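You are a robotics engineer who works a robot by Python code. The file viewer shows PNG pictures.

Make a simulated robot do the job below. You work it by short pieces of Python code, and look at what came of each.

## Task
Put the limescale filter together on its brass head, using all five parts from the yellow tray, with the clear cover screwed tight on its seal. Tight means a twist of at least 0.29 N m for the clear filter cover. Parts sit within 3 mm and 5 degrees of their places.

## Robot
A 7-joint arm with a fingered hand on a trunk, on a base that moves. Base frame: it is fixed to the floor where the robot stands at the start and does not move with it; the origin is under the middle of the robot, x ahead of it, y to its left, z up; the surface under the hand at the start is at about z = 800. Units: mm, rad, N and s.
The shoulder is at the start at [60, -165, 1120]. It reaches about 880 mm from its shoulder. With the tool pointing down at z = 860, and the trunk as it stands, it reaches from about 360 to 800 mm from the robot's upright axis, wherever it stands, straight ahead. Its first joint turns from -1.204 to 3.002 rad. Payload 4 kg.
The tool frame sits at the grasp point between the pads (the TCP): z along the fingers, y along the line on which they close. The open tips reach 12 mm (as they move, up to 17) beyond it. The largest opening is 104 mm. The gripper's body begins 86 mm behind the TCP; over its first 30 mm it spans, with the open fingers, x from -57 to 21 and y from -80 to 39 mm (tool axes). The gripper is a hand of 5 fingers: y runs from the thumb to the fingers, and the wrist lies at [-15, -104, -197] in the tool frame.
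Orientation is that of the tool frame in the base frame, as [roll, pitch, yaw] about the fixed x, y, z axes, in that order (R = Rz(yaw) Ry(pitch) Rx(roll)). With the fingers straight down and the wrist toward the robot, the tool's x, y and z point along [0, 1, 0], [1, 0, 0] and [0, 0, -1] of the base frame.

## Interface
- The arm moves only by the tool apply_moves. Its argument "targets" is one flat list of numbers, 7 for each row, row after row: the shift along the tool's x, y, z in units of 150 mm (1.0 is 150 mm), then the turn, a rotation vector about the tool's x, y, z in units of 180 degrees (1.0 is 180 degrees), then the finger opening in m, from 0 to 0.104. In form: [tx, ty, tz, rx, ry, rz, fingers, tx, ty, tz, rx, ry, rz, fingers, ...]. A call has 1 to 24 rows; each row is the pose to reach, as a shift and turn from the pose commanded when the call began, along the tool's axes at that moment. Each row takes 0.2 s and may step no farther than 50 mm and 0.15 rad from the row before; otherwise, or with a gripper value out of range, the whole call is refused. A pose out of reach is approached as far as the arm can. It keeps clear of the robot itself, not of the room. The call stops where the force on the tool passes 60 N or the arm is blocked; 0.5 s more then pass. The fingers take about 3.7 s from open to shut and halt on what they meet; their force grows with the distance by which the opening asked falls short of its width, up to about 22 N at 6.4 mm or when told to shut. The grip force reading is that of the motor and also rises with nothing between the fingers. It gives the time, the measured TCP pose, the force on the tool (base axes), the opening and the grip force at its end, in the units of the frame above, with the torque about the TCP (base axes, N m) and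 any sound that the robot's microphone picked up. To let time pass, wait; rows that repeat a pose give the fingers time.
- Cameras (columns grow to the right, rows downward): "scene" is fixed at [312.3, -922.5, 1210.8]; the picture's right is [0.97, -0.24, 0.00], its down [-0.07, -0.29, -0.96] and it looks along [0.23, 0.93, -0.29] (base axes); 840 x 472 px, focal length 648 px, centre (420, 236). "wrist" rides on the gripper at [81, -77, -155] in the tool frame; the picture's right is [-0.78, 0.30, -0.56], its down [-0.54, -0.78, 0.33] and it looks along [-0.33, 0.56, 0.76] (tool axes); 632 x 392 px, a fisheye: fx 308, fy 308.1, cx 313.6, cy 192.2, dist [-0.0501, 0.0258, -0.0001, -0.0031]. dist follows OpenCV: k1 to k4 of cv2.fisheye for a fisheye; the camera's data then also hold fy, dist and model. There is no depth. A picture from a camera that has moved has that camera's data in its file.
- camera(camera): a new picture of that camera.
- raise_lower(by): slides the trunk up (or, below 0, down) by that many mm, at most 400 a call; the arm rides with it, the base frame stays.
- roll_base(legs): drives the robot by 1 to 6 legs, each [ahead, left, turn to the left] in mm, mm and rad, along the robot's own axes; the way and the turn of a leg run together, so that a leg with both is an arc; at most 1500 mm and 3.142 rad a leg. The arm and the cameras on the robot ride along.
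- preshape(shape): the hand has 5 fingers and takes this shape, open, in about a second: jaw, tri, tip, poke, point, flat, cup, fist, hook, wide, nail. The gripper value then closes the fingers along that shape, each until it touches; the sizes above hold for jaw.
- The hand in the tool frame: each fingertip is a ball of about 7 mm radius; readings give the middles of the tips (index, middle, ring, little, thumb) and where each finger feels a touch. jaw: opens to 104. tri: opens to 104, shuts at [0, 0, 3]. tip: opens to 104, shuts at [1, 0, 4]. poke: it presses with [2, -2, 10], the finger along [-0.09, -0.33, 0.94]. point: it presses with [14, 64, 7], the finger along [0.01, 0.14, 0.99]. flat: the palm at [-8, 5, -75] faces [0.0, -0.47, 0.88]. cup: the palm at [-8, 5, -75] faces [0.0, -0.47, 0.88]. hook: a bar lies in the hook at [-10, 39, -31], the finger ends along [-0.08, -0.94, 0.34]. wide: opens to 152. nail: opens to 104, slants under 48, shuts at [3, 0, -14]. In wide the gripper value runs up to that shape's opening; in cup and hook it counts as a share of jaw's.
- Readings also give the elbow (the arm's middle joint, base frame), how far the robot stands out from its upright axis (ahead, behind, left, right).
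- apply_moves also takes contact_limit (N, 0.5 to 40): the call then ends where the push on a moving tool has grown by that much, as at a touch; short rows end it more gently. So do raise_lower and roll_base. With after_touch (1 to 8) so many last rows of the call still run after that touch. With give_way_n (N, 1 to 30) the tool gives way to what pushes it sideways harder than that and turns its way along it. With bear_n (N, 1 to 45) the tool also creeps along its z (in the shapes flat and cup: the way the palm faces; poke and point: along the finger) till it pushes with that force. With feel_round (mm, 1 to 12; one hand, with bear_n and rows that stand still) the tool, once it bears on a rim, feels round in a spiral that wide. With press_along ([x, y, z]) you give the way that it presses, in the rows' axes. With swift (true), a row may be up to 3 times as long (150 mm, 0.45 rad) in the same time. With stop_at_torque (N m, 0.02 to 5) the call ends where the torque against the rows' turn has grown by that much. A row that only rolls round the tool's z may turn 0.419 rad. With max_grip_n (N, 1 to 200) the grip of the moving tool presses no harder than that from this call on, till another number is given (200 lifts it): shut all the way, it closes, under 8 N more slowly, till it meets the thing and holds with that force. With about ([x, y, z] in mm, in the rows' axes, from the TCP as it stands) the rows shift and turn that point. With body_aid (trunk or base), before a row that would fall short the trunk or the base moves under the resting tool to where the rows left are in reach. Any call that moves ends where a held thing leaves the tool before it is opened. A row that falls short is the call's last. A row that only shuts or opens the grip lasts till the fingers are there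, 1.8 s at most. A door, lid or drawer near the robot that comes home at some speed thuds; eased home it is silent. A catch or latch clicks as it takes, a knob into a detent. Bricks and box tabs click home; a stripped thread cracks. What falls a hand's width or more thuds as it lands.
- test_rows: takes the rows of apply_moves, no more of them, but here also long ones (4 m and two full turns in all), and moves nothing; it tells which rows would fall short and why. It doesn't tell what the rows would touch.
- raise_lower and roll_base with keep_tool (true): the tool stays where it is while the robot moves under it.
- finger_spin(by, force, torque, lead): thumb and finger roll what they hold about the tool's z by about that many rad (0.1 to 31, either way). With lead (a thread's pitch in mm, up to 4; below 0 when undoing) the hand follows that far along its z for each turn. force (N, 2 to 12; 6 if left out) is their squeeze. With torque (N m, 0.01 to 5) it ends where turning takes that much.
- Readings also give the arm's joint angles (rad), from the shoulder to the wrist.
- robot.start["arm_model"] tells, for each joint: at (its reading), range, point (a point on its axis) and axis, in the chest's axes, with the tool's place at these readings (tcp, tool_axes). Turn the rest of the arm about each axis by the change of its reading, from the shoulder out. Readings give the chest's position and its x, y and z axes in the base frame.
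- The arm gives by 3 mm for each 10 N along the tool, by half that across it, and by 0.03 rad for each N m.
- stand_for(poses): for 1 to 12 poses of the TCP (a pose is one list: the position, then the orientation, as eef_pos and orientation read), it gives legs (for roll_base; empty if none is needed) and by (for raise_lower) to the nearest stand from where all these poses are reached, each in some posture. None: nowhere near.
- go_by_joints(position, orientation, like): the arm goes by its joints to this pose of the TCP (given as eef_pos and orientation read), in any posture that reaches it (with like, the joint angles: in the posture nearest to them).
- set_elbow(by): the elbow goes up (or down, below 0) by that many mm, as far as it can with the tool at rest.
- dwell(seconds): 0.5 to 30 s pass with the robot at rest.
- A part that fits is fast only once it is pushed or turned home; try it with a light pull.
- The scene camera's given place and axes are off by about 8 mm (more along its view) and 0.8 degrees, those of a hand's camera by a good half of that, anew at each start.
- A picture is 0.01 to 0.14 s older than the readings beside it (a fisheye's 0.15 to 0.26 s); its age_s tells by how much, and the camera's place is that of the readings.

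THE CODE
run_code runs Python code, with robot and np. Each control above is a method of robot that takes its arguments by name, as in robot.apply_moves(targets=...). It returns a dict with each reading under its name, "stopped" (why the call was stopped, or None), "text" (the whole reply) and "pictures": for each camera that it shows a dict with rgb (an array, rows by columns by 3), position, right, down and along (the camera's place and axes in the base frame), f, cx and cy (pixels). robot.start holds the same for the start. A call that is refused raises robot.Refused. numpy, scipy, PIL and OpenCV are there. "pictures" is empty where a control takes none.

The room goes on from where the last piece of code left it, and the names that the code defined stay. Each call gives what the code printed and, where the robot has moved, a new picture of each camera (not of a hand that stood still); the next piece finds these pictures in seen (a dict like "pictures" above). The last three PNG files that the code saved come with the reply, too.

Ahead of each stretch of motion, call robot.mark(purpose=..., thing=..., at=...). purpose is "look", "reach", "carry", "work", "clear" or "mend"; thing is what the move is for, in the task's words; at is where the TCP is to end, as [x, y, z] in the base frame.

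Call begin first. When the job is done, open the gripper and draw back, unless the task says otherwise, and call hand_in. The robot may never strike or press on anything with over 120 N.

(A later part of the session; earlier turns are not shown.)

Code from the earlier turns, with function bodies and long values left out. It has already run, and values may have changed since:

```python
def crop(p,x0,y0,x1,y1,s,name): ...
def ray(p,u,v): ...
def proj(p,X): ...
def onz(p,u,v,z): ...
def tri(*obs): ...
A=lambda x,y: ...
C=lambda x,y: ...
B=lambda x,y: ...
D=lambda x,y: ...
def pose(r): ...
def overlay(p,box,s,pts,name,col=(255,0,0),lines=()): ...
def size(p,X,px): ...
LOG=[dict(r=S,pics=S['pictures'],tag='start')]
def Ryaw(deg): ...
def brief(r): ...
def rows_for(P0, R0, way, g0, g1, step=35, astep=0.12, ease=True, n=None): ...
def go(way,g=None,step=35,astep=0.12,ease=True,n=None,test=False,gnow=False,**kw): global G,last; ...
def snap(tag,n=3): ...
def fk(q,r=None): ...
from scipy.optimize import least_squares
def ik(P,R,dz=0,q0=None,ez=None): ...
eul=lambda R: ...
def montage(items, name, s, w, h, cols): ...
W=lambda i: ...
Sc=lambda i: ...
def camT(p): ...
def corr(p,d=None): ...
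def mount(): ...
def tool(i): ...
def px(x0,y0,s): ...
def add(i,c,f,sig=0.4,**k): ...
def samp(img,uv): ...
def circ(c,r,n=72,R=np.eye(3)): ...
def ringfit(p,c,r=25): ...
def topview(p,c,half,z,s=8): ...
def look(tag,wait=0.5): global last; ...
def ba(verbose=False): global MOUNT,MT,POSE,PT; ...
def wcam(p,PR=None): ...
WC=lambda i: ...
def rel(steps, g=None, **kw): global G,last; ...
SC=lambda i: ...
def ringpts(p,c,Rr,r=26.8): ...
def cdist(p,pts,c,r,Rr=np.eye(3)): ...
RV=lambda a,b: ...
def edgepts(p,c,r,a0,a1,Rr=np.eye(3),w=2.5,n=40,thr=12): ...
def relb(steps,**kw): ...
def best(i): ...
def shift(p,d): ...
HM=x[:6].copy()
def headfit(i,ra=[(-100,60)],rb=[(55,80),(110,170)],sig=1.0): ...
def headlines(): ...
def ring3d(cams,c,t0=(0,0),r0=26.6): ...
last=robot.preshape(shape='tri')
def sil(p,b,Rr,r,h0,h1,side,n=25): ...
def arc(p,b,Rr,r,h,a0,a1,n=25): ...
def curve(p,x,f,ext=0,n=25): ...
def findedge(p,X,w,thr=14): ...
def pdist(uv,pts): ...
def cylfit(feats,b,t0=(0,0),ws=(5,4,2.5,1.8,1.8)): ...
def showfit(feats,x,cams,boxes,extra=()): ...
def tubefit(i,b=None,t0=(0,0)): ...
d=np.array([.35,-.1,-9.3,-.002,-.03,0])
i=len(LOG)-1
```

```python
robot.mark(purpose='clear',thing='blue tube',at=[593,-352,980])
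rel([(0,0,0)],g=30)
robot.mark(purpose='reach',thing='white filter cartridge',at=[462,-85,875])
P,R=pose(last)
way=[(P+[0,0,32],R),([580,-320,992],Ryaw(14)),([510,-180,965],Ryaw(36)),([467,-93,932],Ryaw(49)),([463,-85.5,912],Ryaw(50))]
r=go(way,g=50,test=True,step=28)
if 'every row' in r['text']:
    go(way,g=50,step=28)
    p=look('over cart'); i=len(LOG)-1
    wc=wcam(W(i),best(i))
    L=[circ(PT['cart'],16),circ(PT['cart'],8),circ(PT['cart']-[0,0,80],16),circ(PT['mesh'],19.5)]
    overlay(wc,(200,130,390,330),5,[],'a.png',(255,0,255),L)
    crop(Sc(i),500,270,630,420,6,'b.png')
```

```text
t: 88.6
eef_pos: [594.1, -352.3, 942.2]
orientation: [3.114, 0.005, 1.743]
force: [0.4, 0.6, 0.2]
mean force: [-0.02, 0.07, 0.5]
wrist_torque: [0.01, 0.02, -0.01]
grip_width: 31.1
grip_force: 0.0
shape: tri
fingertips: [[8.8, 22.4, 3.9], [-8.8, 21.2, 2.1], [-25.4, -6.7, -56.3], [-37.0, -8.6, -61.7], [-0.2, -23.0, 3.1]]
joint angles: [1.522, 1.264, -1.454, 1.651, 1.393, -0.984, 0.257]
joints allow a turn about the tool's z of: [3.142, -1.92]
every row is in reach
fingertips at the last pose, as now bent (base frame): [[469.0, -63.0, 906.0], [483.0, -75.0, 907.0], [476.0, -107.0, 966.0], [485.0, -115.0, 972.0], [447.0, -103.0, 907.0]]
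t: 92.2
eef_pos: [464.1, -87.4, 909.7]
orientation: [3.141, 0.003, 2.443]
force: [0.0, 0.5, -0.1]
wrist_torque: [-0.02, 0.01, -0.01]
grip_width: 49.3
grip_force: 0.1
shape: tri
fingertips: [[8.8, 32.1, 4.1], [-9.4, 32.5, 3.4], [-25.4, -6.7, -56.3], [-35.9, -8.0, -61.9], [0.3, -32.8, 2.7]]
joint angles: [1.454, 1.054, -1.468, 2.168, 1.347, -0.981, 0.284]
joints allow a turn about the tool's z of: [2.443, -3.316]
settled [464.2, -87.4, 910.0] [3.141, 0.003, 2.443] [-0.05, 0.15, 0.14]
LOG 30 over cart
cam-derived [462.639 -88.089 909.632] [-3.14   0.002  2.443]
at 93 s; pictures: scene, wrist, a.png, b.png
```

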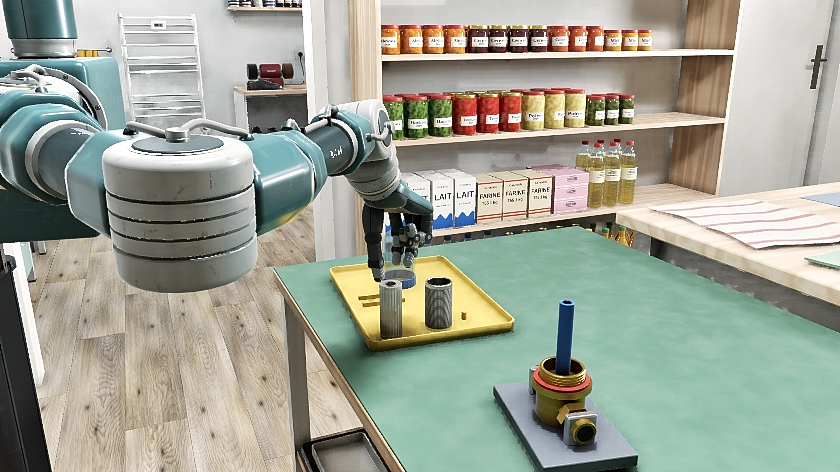

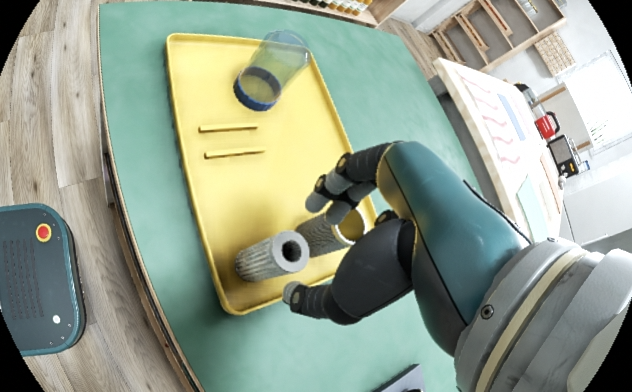

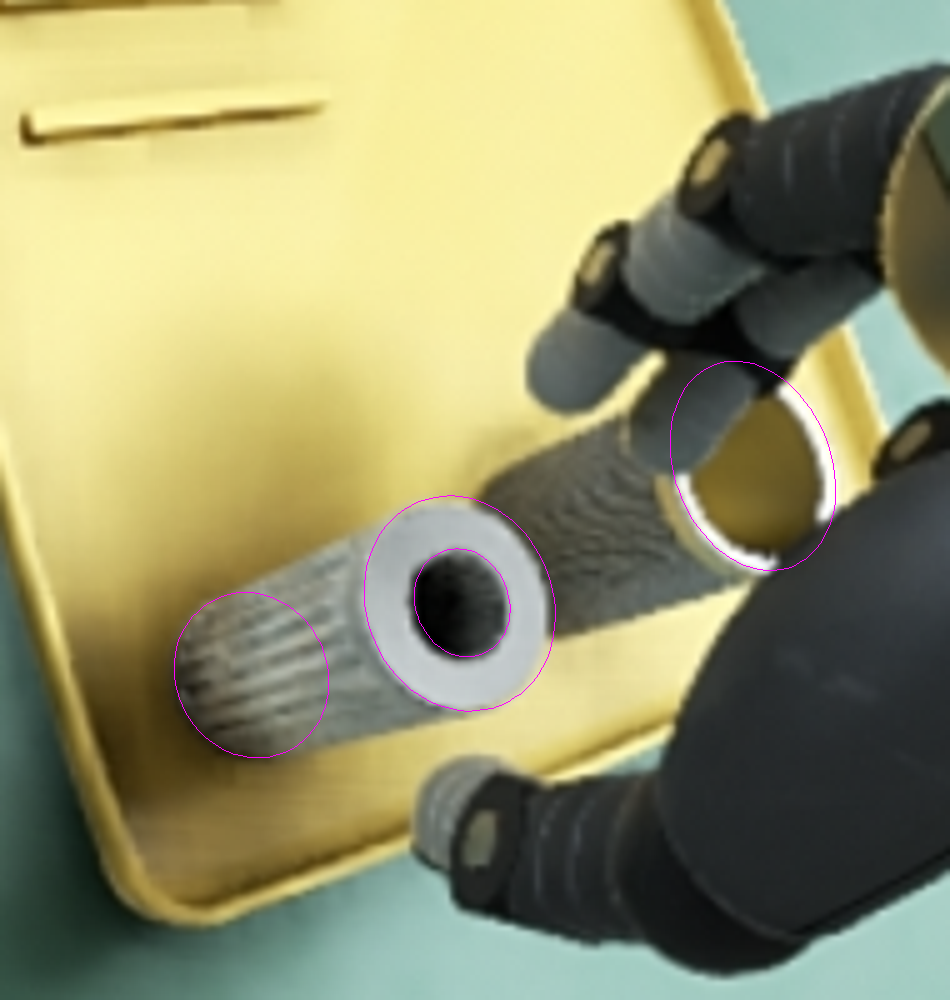

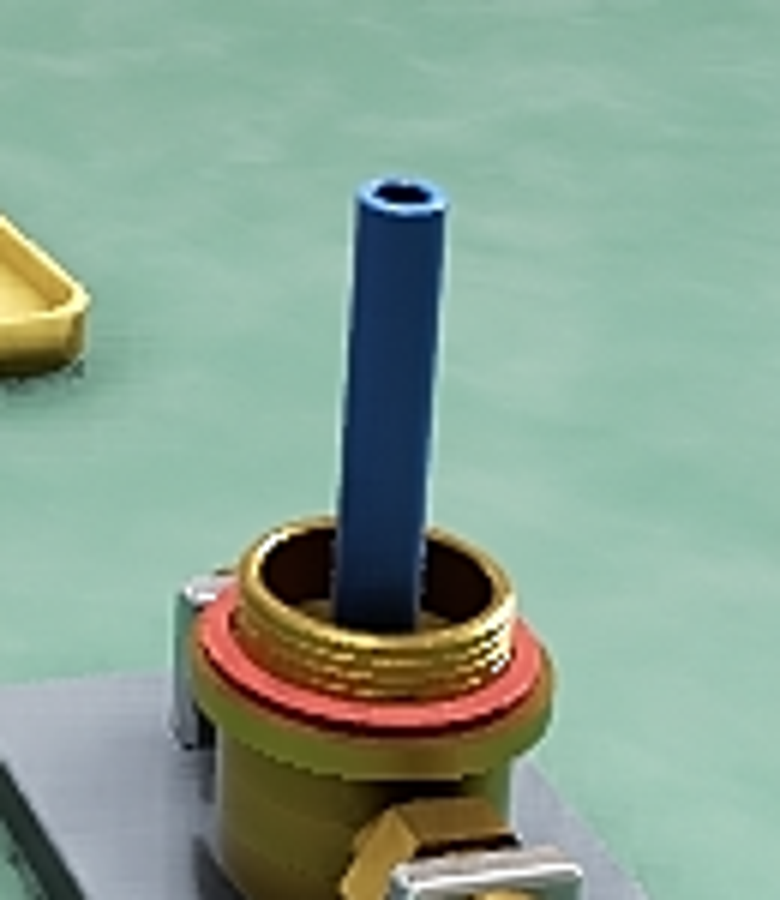

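```python
def topfit(p,c,rs,ws=(3,2,1.5)):
    # rs: list of (r,a0,a1); z fixed
    x=np.r_[c[0],c[1],[a[0] for a in rs]]
    for w in ws:
        E=[edgepts(p,[x[0],x[1],c[2]],x[2+k],a[1],a[2],w=w) for k,a in enumerate(rs)]
        s=least_squares(lambda x:np.concatenate([(x[2:]-[a[0] for a in rs])*2]+[cdist(p,e,[x[0],x[1],c[2]],x[2+k]) for k,e in enumerate(E) if len(e)]),x,loss='soft_l1',f_scale=.4); x=s.x
    print('top',x,[len(e) for e in E],s.fun.std()); return np.r_[x[:2],c[2]]
c=topfit(wc,PT['cart'],[(8,0,360)])
P,R=best(i)
d=np.r_[c[:2],876]-R@[0,.8,0]-P; print(d)
relb([d*[.5,.5,.15],d*[.9,.9,.42],d*[1,1,.7],d*[1,1,.92],d],g=42)
rel([(0,0,0)]*3,g=0,max_grip_n=9)
p=snap('cart gripped'); i=len(LOG)-1
wc=wcam(W(i),best(i))
overlay(wc,(200,130,390,330),5,[],'a.png',(255,0,255),L)
overlay(SC(i),(350,220,470,345),8,[],'b.png',(255,0,255),L)
```

```text
top [462.13  -85.043   8.093] [40] 0.23432090325826618
[ -1.804   2.089 -33.816]
t: 94.0
eef_pos: [458.7, -84.1, 876.9]
orientation: [3.141, 0.001, 2.443]
force: [0.2, 0.1, -0.3]
wrist_torque: [-0.02, 0.0, -0.03]
grip_width: 42.5
grip_force: 0.0
shape: tri
fingertips: [[9.0, 28.2, 4.6], [-8.6, 28.5, 3.2], [-24.9, -6.5, -55.4], [-36.8, -7.3, -61.5], [-0.8, -29.5, 3.3]]
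joint angles: [1.405, 1.051, -1.531, 2.173, 1.248, -0.911, 0.319]
joints allow a turn about the tool's z of: [2.443, -3.316]
t: 96.1
eef_pos: [458.6, -83.6, 878.2]
orientation: [3.139, 0.003, 2.443]
force: [1.0, 0.3, 0.4]
mean force: [-0.1, 0.22, 0.26]
wrist_torque: [0.04, 0.01, -0.01]
grip_width: 21.7
grip_force: 7.6
shape: tri
fingertips: [[9.3, 14.9, 4.7], [-9.0, 19.2, 3.4], [-25.4, -7.4, -63.3], [-36.1, -7.2, -68.3], [-0.4, -22.0, 2.7]]
touch: [[5.5, 11.0, 5.2], [-8.0, 14.0, 3.2], -, -, [0.0, -16.7, 2.4]]
joint angles: [1.407, 1.051, -1.531, 2.173, 1.248, -0.913, 0.321]
joints allow a turn about the tool's z of: [2.443, -3.316]
LOG 31 cart gripped
at 96 s; pictures: scene, wrist, a.png, b.png
```

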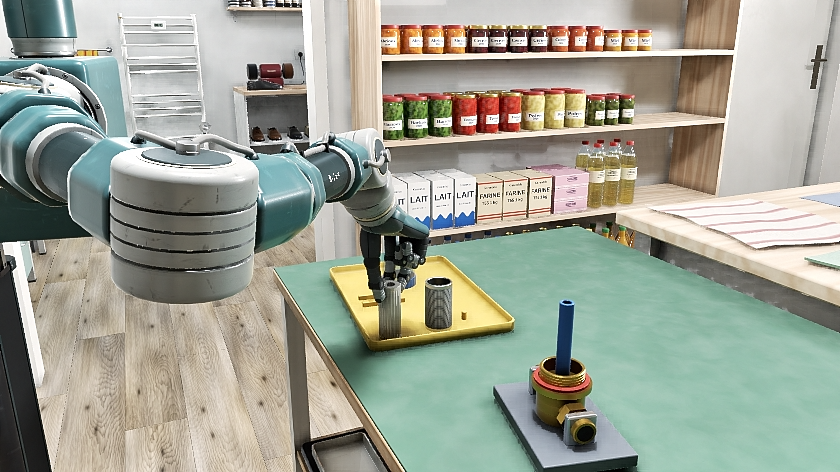

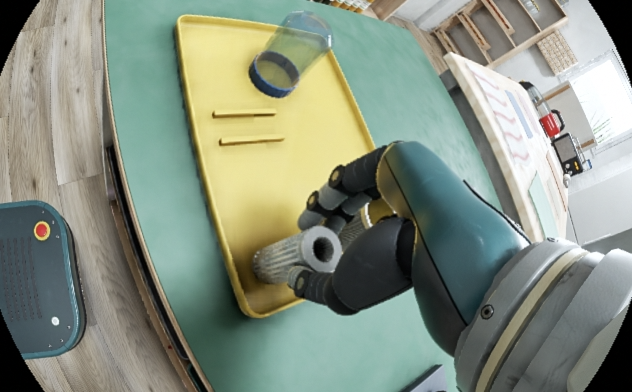

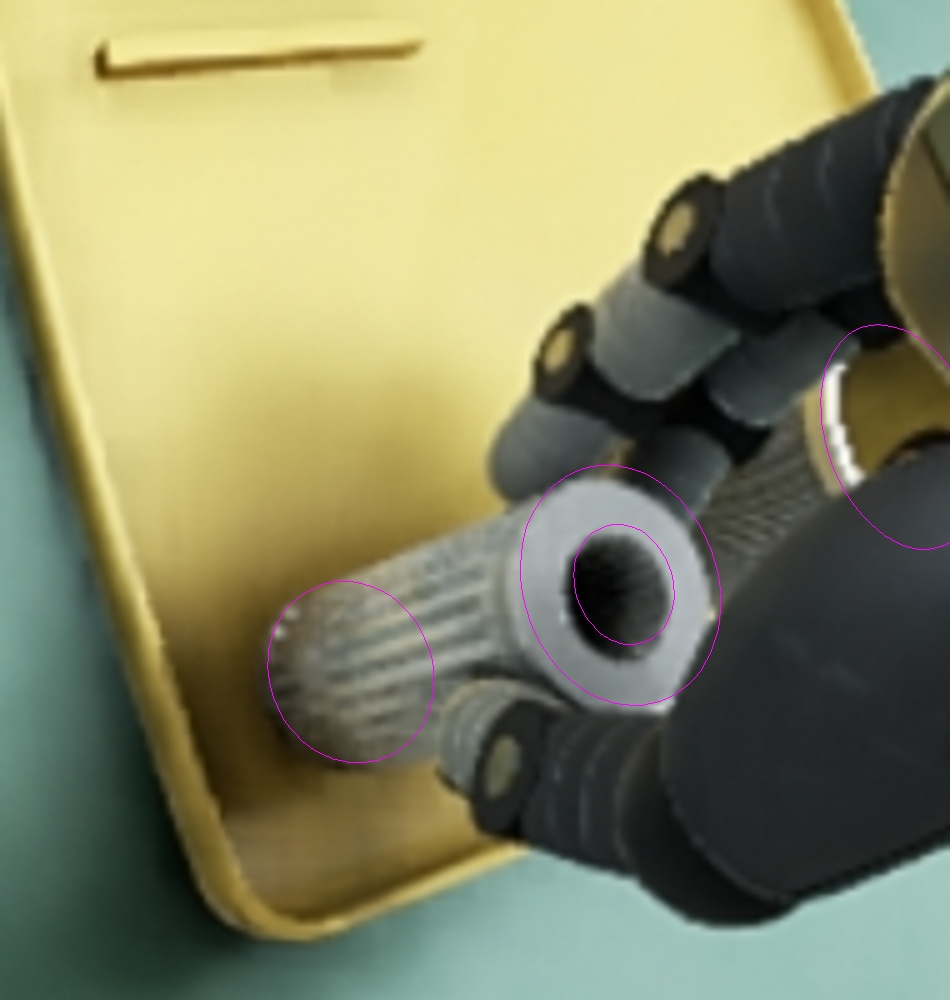

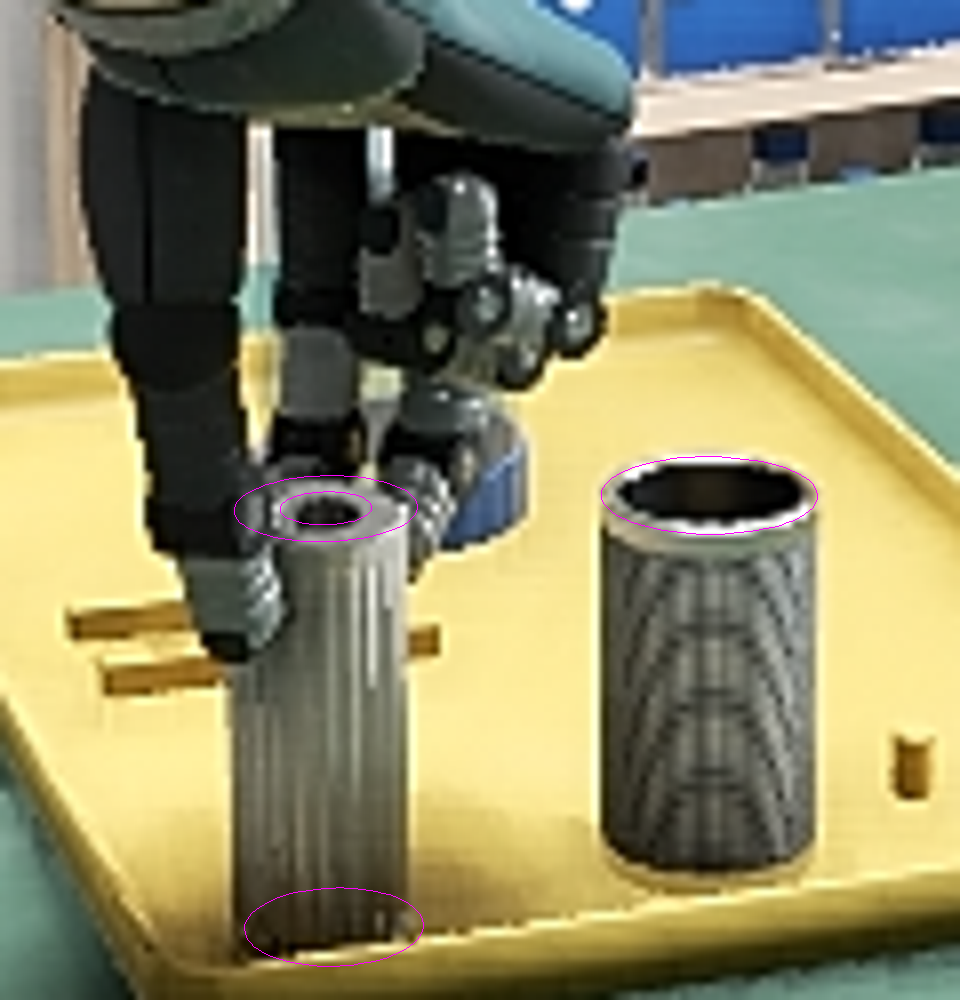

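```python
robot.mark(purpose='carry',thing='white filter cartridge',at=[595,-351,936])
P,R=pose(last)
way=[(P+[0,0,35],R),([470,-120,975],Ryaw(45)),([535,-240,1040],Ryaw(27)),([585,-335,1050],Ryaw(12)),([593,-351,1040],Ryaw(10))]
r=go(way,test=True,step=28)
if 'every row' in r['text']:
    go(way,step=28)
    p=look('cart over tube'); i=len(LOG)-1
    crop(W(i),190,200,360,320,7,'a.png'); crop(Sc(i),500,180,640,410,4.5,'b.png')
```

```text
every row is in reach
fingertips at the last pose, as now bent (base frame): [[608.0, -339.0, 1034.0], [615.0, -356.0, 1035.0], [592.0, -376.0, 1102.0], [594.0, -387.0, 1108.0], [573.0, -354.0, 1036.0]]
t: 100.4
eef_pos: [594.1, -349.6, 1039.9]
orientation: [-3.141, 0.006, 1.748]
force: [-0.5, 0.2, 0.0]
wrist_torque: [-0.01, -0.03, 0.01]
grip_width: 21.4
grip_force: 9.3
shape: tri
fingertips: [[9.2, 14.6, 4.1], [-9.0, 19.2, 3.4], [-24.7, -3.7, -65.9], [-37.2, -6.6, -70.9], [-0.4, -22.0, 2.7]]
touch: [[6.0, 11.0, 5.0], [-8.1, 13.2, 3.8], -, -, [0.2, -17.0, 2.8]]
joint angles: [1.681, 1.196, -1.365, 1.576, 1.47, -1.246, 0.213]
joints allow a turn about the tool's z of: [2.618, -1.571]
settled [594.0, -349.4, 1039.8] [-3.141, 0.006, 1.748] [-0.01, -0.18, -0.64]
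LOG 32 cart over tube
cam-derived [ 594.465 -348.172 1037.8  ] [-3.139  0.005  1.748]
at 101 s; pictures: scene, wrist, a.png, b.png
```

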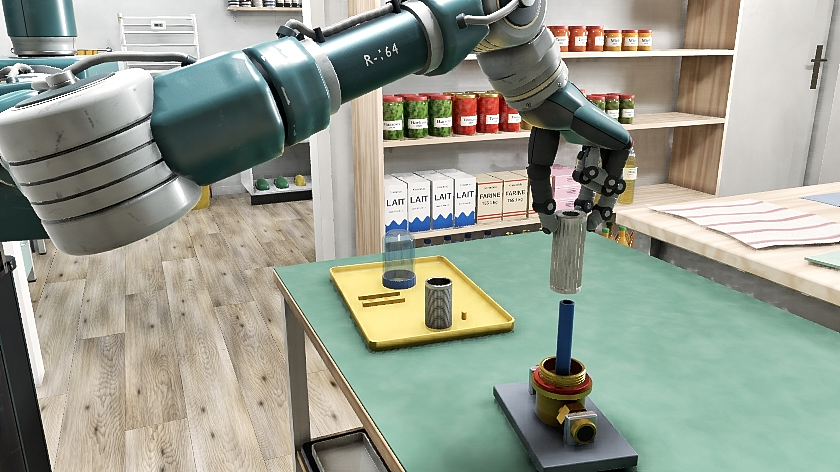

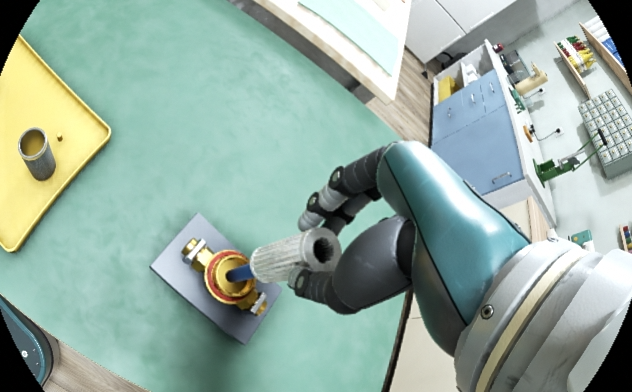

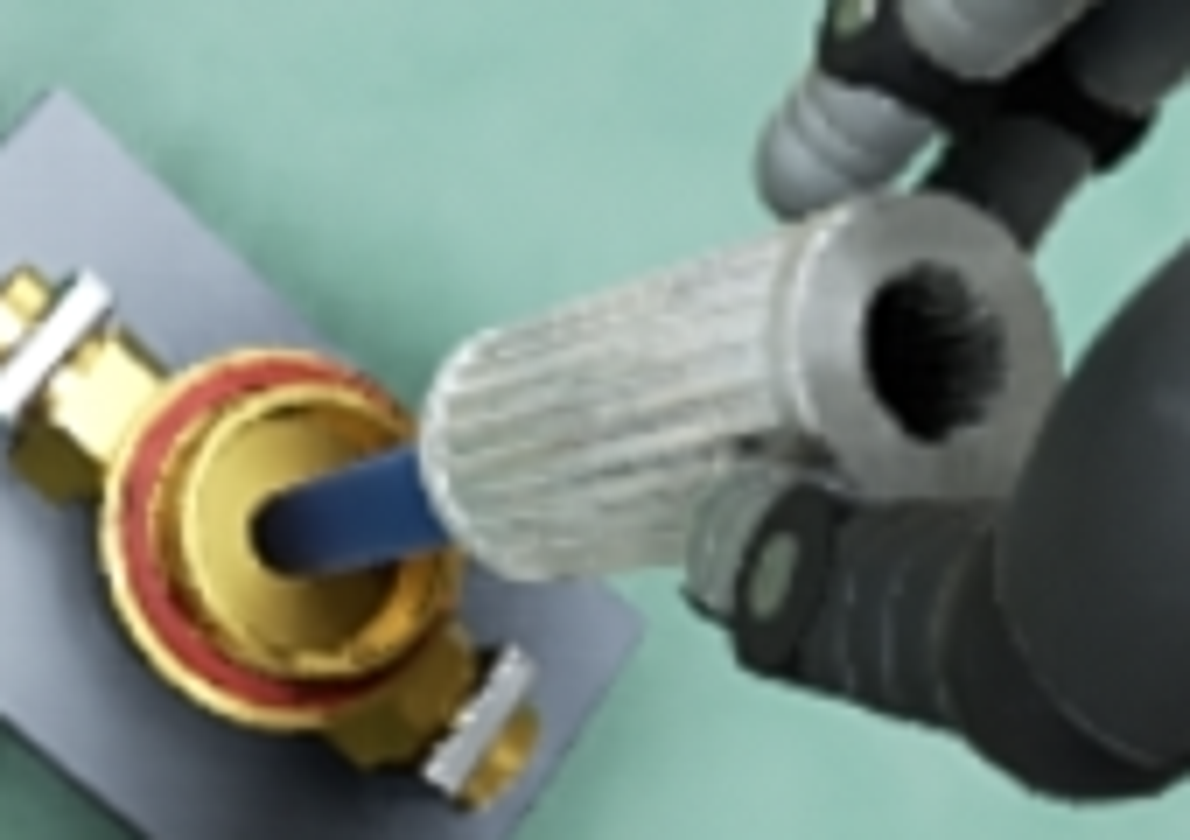

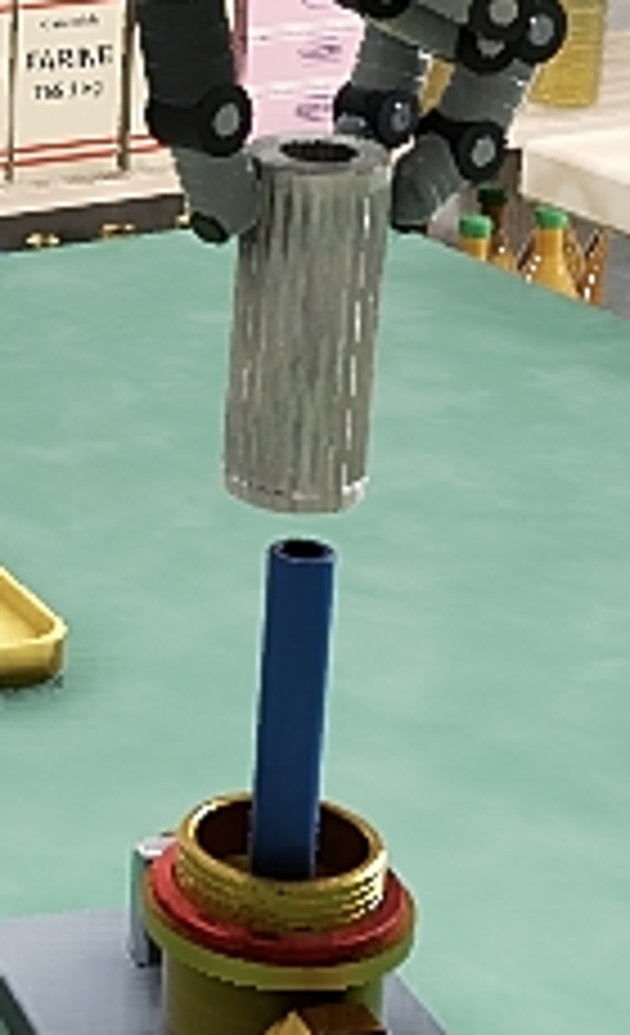

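```python
def cartfit(i,b=None,t0=(0,0),tube=True):
    wc,PR=headfit(i,ra=[(10,50),(200,260)],rb=[(20,70),(110,220)],sig=.6); sc_=SC(i); r=15.6
    F=[(sc_,('s',r-.2,5,55,1)),(sc_,('s',r-.2,5,55,-1)),(sc_,('a',r,0,-70,70)),(sc_,('a',8.1,80.5,-170,170)),
       (wc,('s',r-.2,5,60,1)),(wc,('s',r-.2,5,30,-1)),(wc,('a',r,0,-80,80)),(wc,('a',8.1,80.5,-120,120))]
    x=cylfit(F,PR[0]+PR[1]@[-1,-2,73] if b is None else b,t0,ws=(4,3,2.2,1.6,1.6))
    ex=headlines()
    if tube:
        F2=[(sc_,('s',7.2,22,85,1)),(sc_,('s',7.2,22,85,-1)),(sc_,('a',7.2,89,110,250)),(wc,('s',7.2,3,50,1)),(wc,('s',7.2,3,50,-1)),(wc,('a',7.2,0,-80,80))]
        y=cylfit(F2,[594,-353,862.5],ws=(2.5,1.8,1.8)); top=y[:3]+89*RV(*y[3:5])[:,2]; print('tube top',top,'cart-tube',x[:3]-top)
        ex+=[circ(top,7.2)]
    showfit(F,x,[wc,sc_],[((195,215,350,310),8,'a.png'),((520,200,610,400),5,'b.png')],ex)
    print('bottom in tool',PR[1].T@(x[:3]-PR[0]))
    return x,PR
x,PR=cartfit(i)
```

```text
tool shift [-0.372 -0.47  -0.087] res 0.9932098783637815 TCP [ 593.861 -349.256 1038.713]
cyl [ 592.28  -350.156  965.953    0.032    0.002   -0.086] [25, 25, 25, 25, 12, 19, 24, 23] res 0.51 bottom-head [-1.71  2.91 87.88]
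cyl [ 594.595 -353.487  862.219   -0.003   -0.009    0.2  ] [25, 25, 25, 25, 25, 25] res 0.31 bottom-head [  0.61  -0.42 -15.85]
tube top [ 593.817 -353.26   951.215] cart-tube [-1.537  3.104 14.738]
bottom in tool [-0.223 -1.616 72.765]
at 101 s; pictures: a.png, b.png
```

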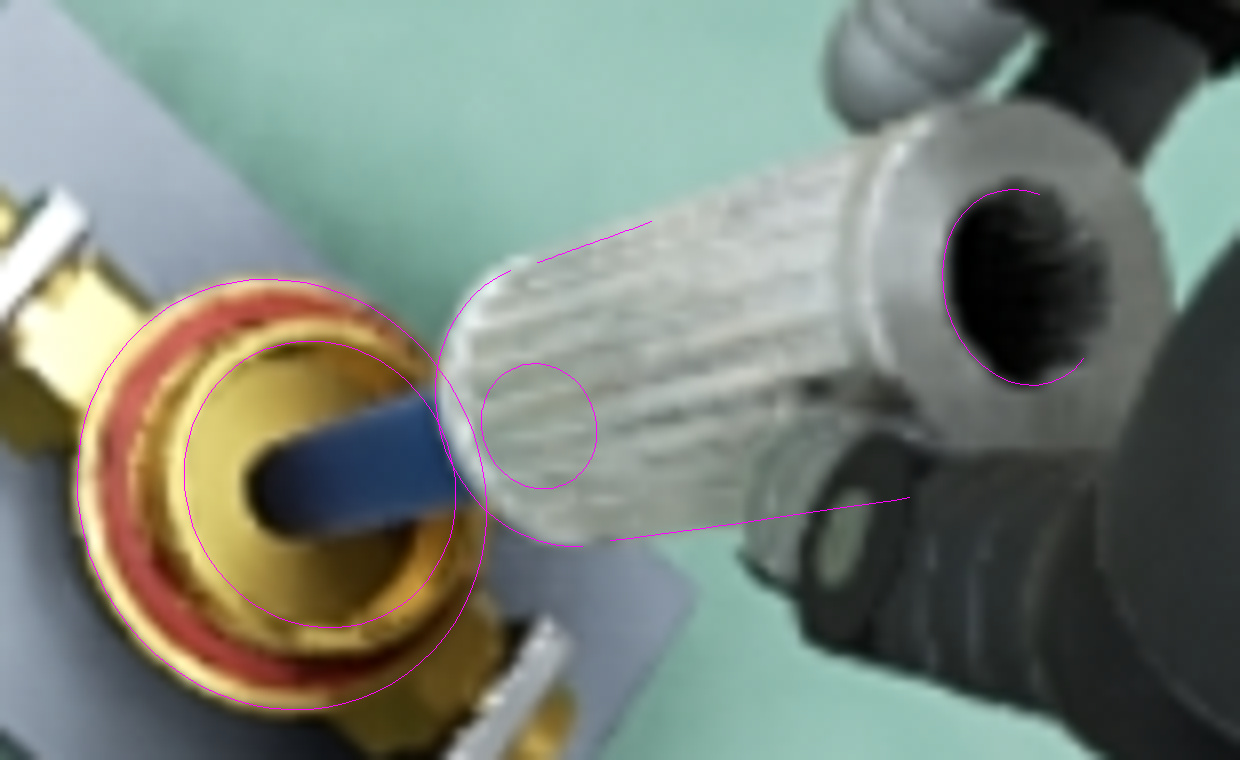

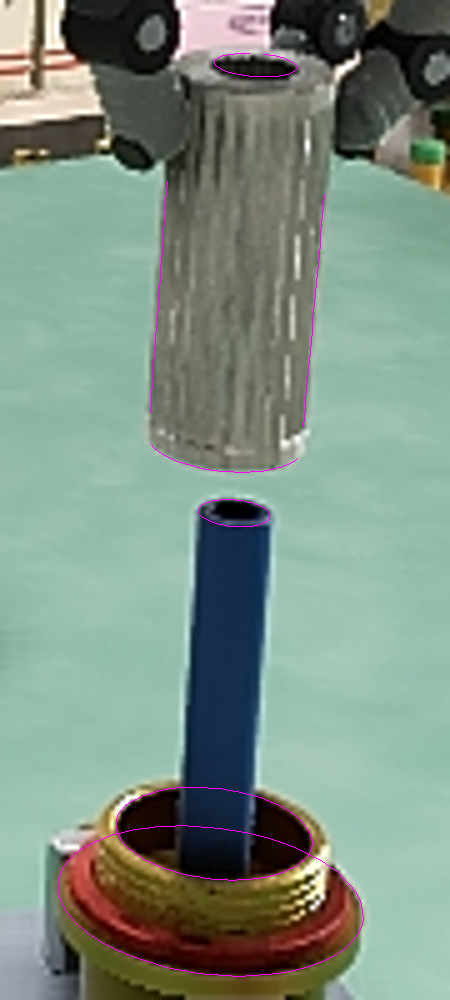

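```python
def cartfit(i,b=None,t0=(0,0),tube=True):
    wc,PR=headfit(i,ra=[(10,50),(200,260)],rb=[(20,70),(110,220)],sig=.6); sc_=SC(i); r=15.6
    F=[(sc_,('s',r-.2,5,55,1)),(sc_,('s',r-.2,5,55,-1)),(sc_,('a',r,0,-70,70)),(sc_,('a',8.1,80.5,-170,170)),
       (wc,('s',r-.2,5,28,1)),(wc,('s',r-.2,5,60,-1)),(wc,('a',r,0,-80,80)),(wc,('a',8.1,80.5,-120,120))]
    x=cylfit(F,PR[0]+PR[1]@[-1,-2,73] if b is None else b,t0,ws=(3,2.2,1.6,1.6))
    ex=headlines(); top=None
    if tube:
        F2=[(sc_,('s',7.2,22,80,1)),(sc_,('s',7.2,22,80,-1)),(SC(32),('a',7.2,89,110,250)),(wc,('s',7.2,3,42,1)),(wc,('s',7.2,3,42,-1)),(wc,('a',7.2,0,-80,80))]
        y=cylfit(F2,[594,-353,862.5],ws=(2.5,1.8,1.8)); top=y[:3]+89*RV(*y[3:5])[:,2]; print('tube top',top,'cart-tube',x[:3]-top)
        ex+=[circ(top,7.2)]
    showfit(F,x,[wc,sc_],[((195,215,350,310),8,'a.png'),((520,200,610,400),5,'b.png')],ex)
    print('bottom in tool',PR[1].T@(x[:3]-PR[0]))
    return x,PR,top
x,PR,top=cartfit(i)
d=np.r_[top[:2]-x[:2],-12,-x[3],-x[4],0]; print(d)
if np.abs(d[:2]).max()<5:
    relb([d*k for k in(.3,.65,.9,1)],about=[-.2,-1.6,72.8])
    p=look('cart at tube'); i=len(LOG)-1
    x,PR,top=cartfit(i,b=[594,-353,954])
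```

```text
tool shift [-0.372 -0.47  -0.087] res 0.9932098783637815 TCP [ 593.861 -349.256 1038.713]
cyl [ 592.374 -349.891  966.039    0.035    0.001    0.038] [25, 25, 25, 24, 18, 18, 25, 23] res 0.54 bottom-head [-1.61  3.17 87.97]
cyl [ 594.588 -353.382  862.405    0.004   -0.011    0.168] [25, 25, 25, 25, 25, 25] res 0.3 bottom-head [  0.6   -0.32 -15.67]
tube top [ 593.583 -353.714  951.398] cart-tube [-1.209  3.824 14.64 ]
bottom in tool [ 0.021 -1.476 72.678]
[  1.209  -3.824 -12.     -0.035  -0.001   0.   ]
t: 102.1
eef_pos: [596.3, -351.3, 1027.3]
orientation: [-3.135, 0.034, 1.747]
force: [1.0, 0.2, -0.6]
wrist_torque: [0.01, 0.0, 0.0]
grip_width: 21.4
grip_force: 9.0
shape: tri
fingertips: [[9.2, 14.6, 4.1], [-9.0, 19.2, 3.4], [-24.7, -3.7, -65.9], [-37.2, -6.6, -70.9], [-0.4, -22.0, 2.7]]
touch: [[5.5, 10.2, 4.3], [-8.5, 13.9, 3.9], -, -, [-0.3, -18.1, 3.4]]
joint angles: [1.665, 1.192, -1.375, 1.585, 1.436, -1.236, 0.216]
joints allow a turn about the tool's z of: [2.618, -1.571]
settled [596.3, -351.4, 1027.4] [-3.135, 0.034, 1.747] [0.06, -0.33, -0.53]
LOG 33 cart at tube
cam-derived [ 596.802 -350.661 1027.339] [-3.134  0.036  1.749]
tool shift [-0.581  0.415 -0.074] res 1.1402761328516835 TCP [ 595.969 -350.615 1027.295]
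cyl [ 593.977 -353.473  955.478    0.012    0.011    0.218] [25, 25, 22, 25, 19, 21, 25, 23] res 0.4 bottom-head [-0.01 -0.41 77.41]
cyl [ 594.783 -352.957  862.132    0.001   -0.01     0.15 ] [25, 25, 25, 25, 25, 25] res 0.28 bottom-head [  0.79   0.11 -15.94]
tube top [ 593.937 -353.068  951.128] cart-tube [ 0.04  -0.405  4.35 ]
bottom in tool [ 0.059 -1.95  71.875]
at 103 s; pictures: scene, wrist, a.png, b.png
```

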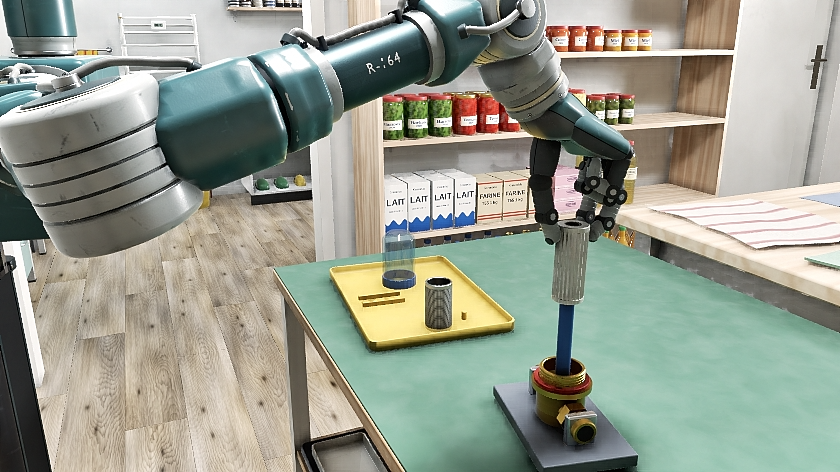

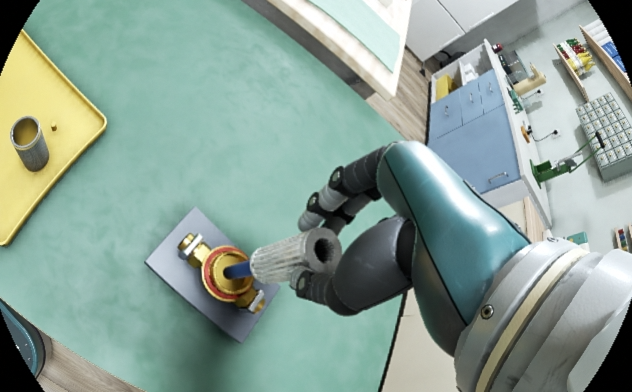

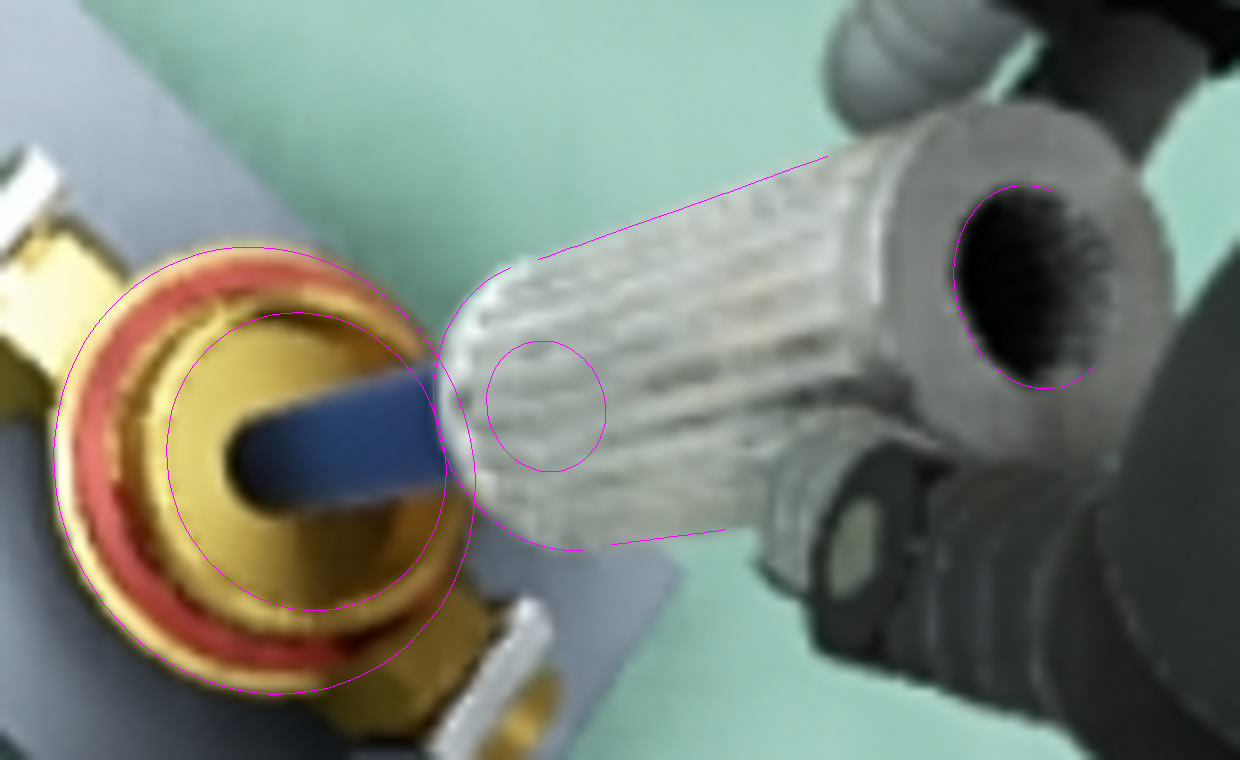

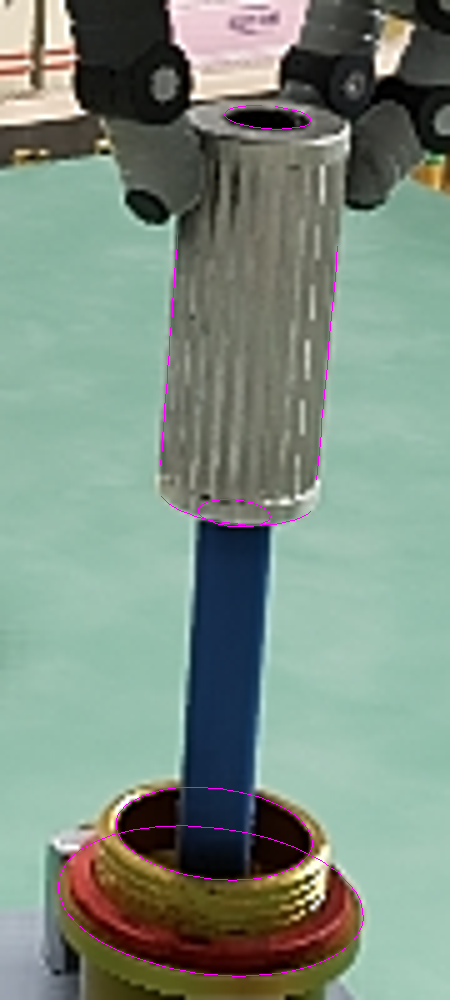

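```python
zs=[1.5,3,4.3,5.6,7,9,12,17,24,32,40,48,56,64,71,77,82,86,88.5,90.5,92,93.5,95,96.5]
relb([(0,.3,-z,-.009*min(1,z/17),-.009*min(1,z/17),0) for z in zs],about=[0,-1.9,72],contact_limit=3)
p=look('cart down'); i=len(LOG)-1
crop(W(i),200,200,360,320,7,'a.png'); crop(Sc(i),500,220,630,420,5,'b.png')
```

```text
t: 104.2
eef_pos: [596.0, -348.7, 1024.4]
orientation: [-3.142, 0.037, 1.746]
force: [-0.8, -0.2, 0.8]
wrist_torque: [-0.02, 0.01, -0.02]
grip_width: 22.2
grip_force: 9.0
shape: tri
fingertips: [[9.2, 14.6, 4.1], [-8.4, 17.9, 2.8], [-24.7, -3.7, -65.9], [-37.2, -6.6, -70.9], [0.1, -21.2, 2.5]]
touch: [[7.3, 10.0, 3.9], [-7.4, 13.5, 3.3], -, -, [0.1, -16.0, 3.6]]
joint angles: [1.653, 1.199, -1.374, 1.597, 1.429, -1.22, 0.222]
joints allow a turn about the tool's z of: [2.793, -1.745]
stopped in row 6: the force on the tool changed by as much as was asked; the commanded pose now lies on the row's line, as far along as the tool got
settled [596.0, -348.7, 1024.5] [-3.142, 0.037, 1.746] [-0.16, 0.21, 1.0]
LOG 34 cart down
cam-derived [ 594.649 -350.881 1024.216] [-3.14   0.038  1.749]
at 105 s; pictures: scene, wrist, a.png, b.png
```

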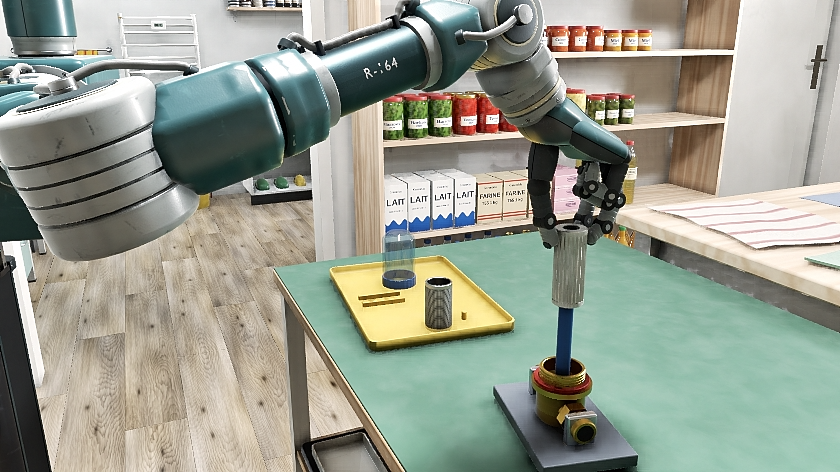

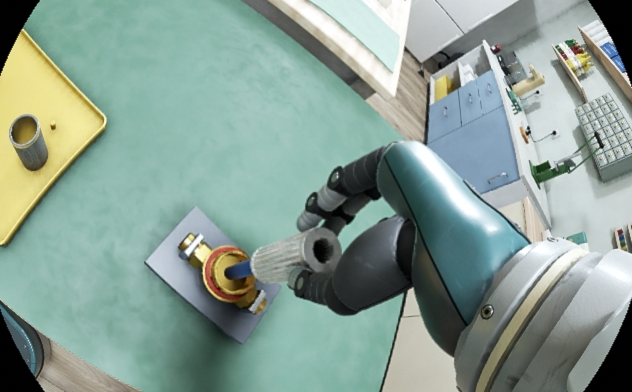

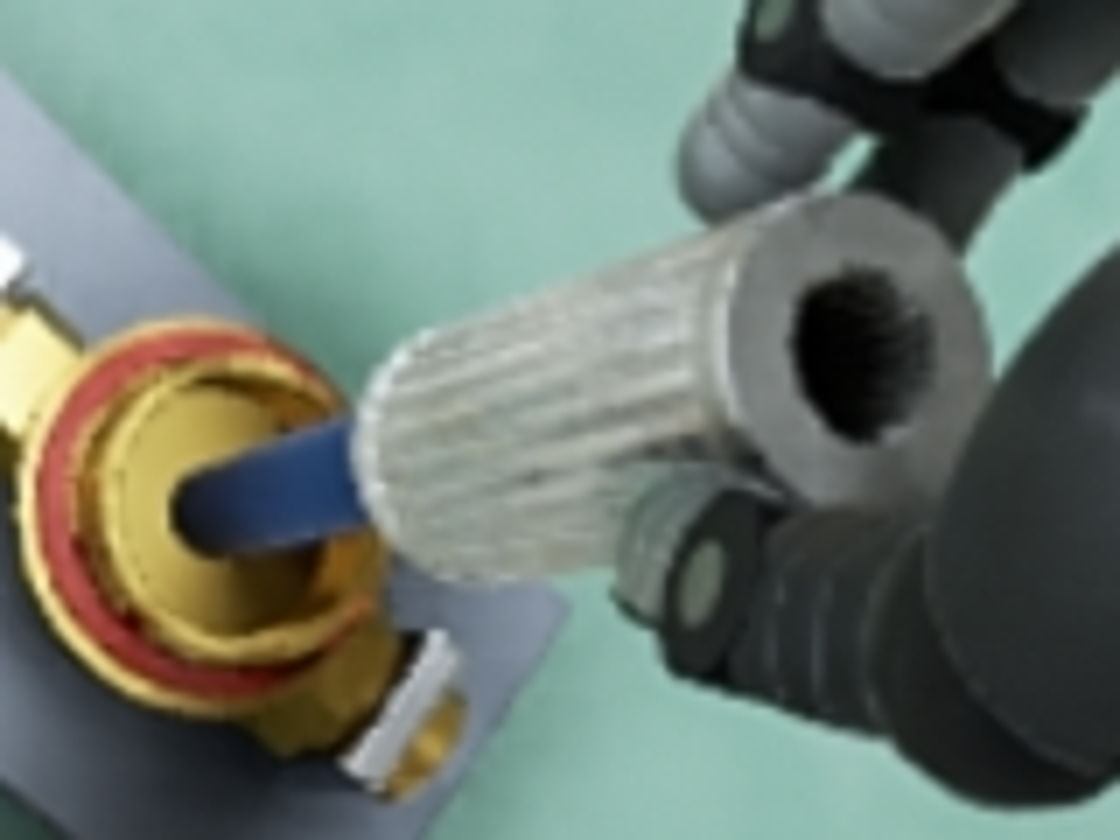

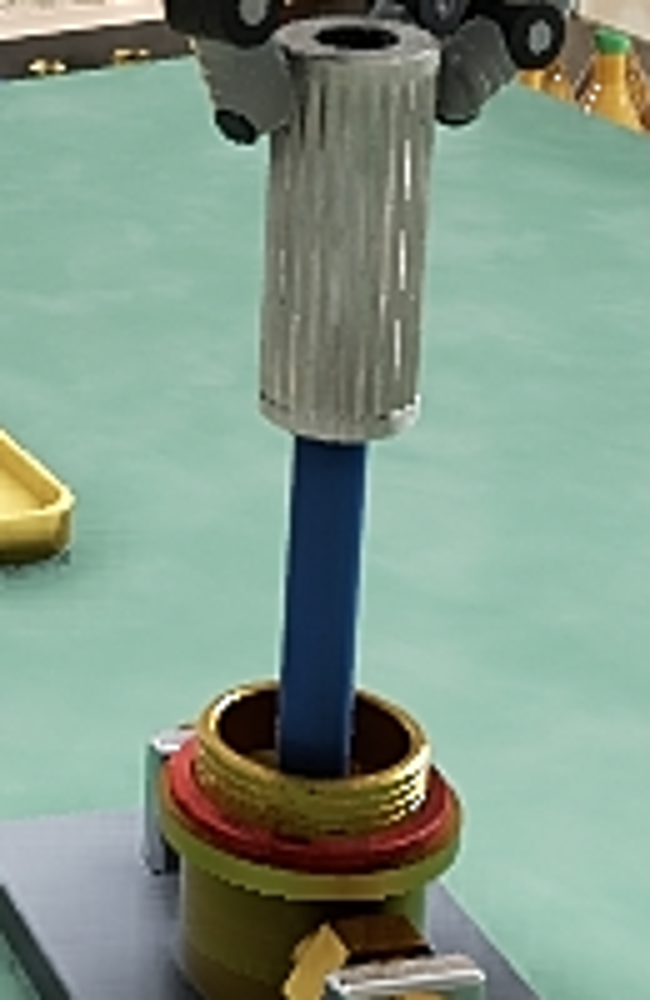

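```python
x,PR,top=cartfit(i,b=[594,-353,952])
# lateral offset straight from the scene picture
for j in (32,33,34):
    p=SC(j); im=p['rgb'].astype(float)
    def mid(v,u0,u1):
        g=np.linalg.norm(np.diff(im[v],axis=0),axis=1); out=[]
        for u in(u0,u1):
            k=np.arange(u-4,u+4); m=k[g[k].argmax()]; k=np.arange(m-1,m+2); out.append((g[k]**2@(k+1))/(g[k]**2).sum())
        return out
    def lat(v,u):
        o,d=ray(p,u,v+.5); t=np.linalg.norm(HM[:2]-o[:2])/np.linalg.norm(d[:2]); X=o+d*t; n=np.array([d[1],-d[0]]);n/=np.linalg.norm(n); return round(float((X[:2]-HM[:2])@n),2),round(float(X[2]))
    vb={32:285,33:296,34:298}[j]
    print(j,'cart',[lat(v,np.mean(mid(v,552 if j>32 else 550,584 if j>32 else 582))) for v in range(vb-12,vb+1,3)])
    print(j,'tube',[lat(v,np.mean(mid(v,558,573))) for v in range(311,330,4)])
```

```text
tool shift [-0.657 -0.669 -0.145] res 0.901855982439284 TCP [ 594.667 -350.459 1024.213]
cyl [ 593.745 -354.206  951.724   -0.005   -0.005    0.124] [24, 25, 21, 25, 21, 18, 25, 21] res 0.46 bottom-head [-0.24 -1.14 73.65]
cyl [ 594.342 -353.58   861.847   -0.018   -0.005    0.154] [25, 25, 25, 25, 25, 25] res 0.27 bottom-head [  0.35  -0.52 -16.22]
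tube top [ 593.907 -351.959  950.831] cart-tube [-0.162 -2.247  0.893]
bottom in tool [-0.824 -1.518 72.571]
32 cart [(-2.71, 983), (-2.53, 980), (-2.71, 976), (-2.64, 973), (-2.47, 970)]
32 tube [(0.21, 941), (0.3, 937), (0.2, 932), (0.15, 928), (0.23, 923)]
33 cart [(-1.79, 971), (0.12, 968), (0.33, 965), (0.48, 961), (0.26, 958)]
33 tube [(0.21, 941), (0.31, 937), (0.2, 932), (0.16, 928), (0.23, 923)]
34 cart [(0.06, 969), (0.28, 966), (0.45, 962), (0.29, 959), (0.45, 956)]
34 tube [(-0.34, 941), (-0.35, 937), (-0.28, 932), (-0.21, 928), (-0.24, 923)]
at 105 s; pictures: a.png, b.png
```

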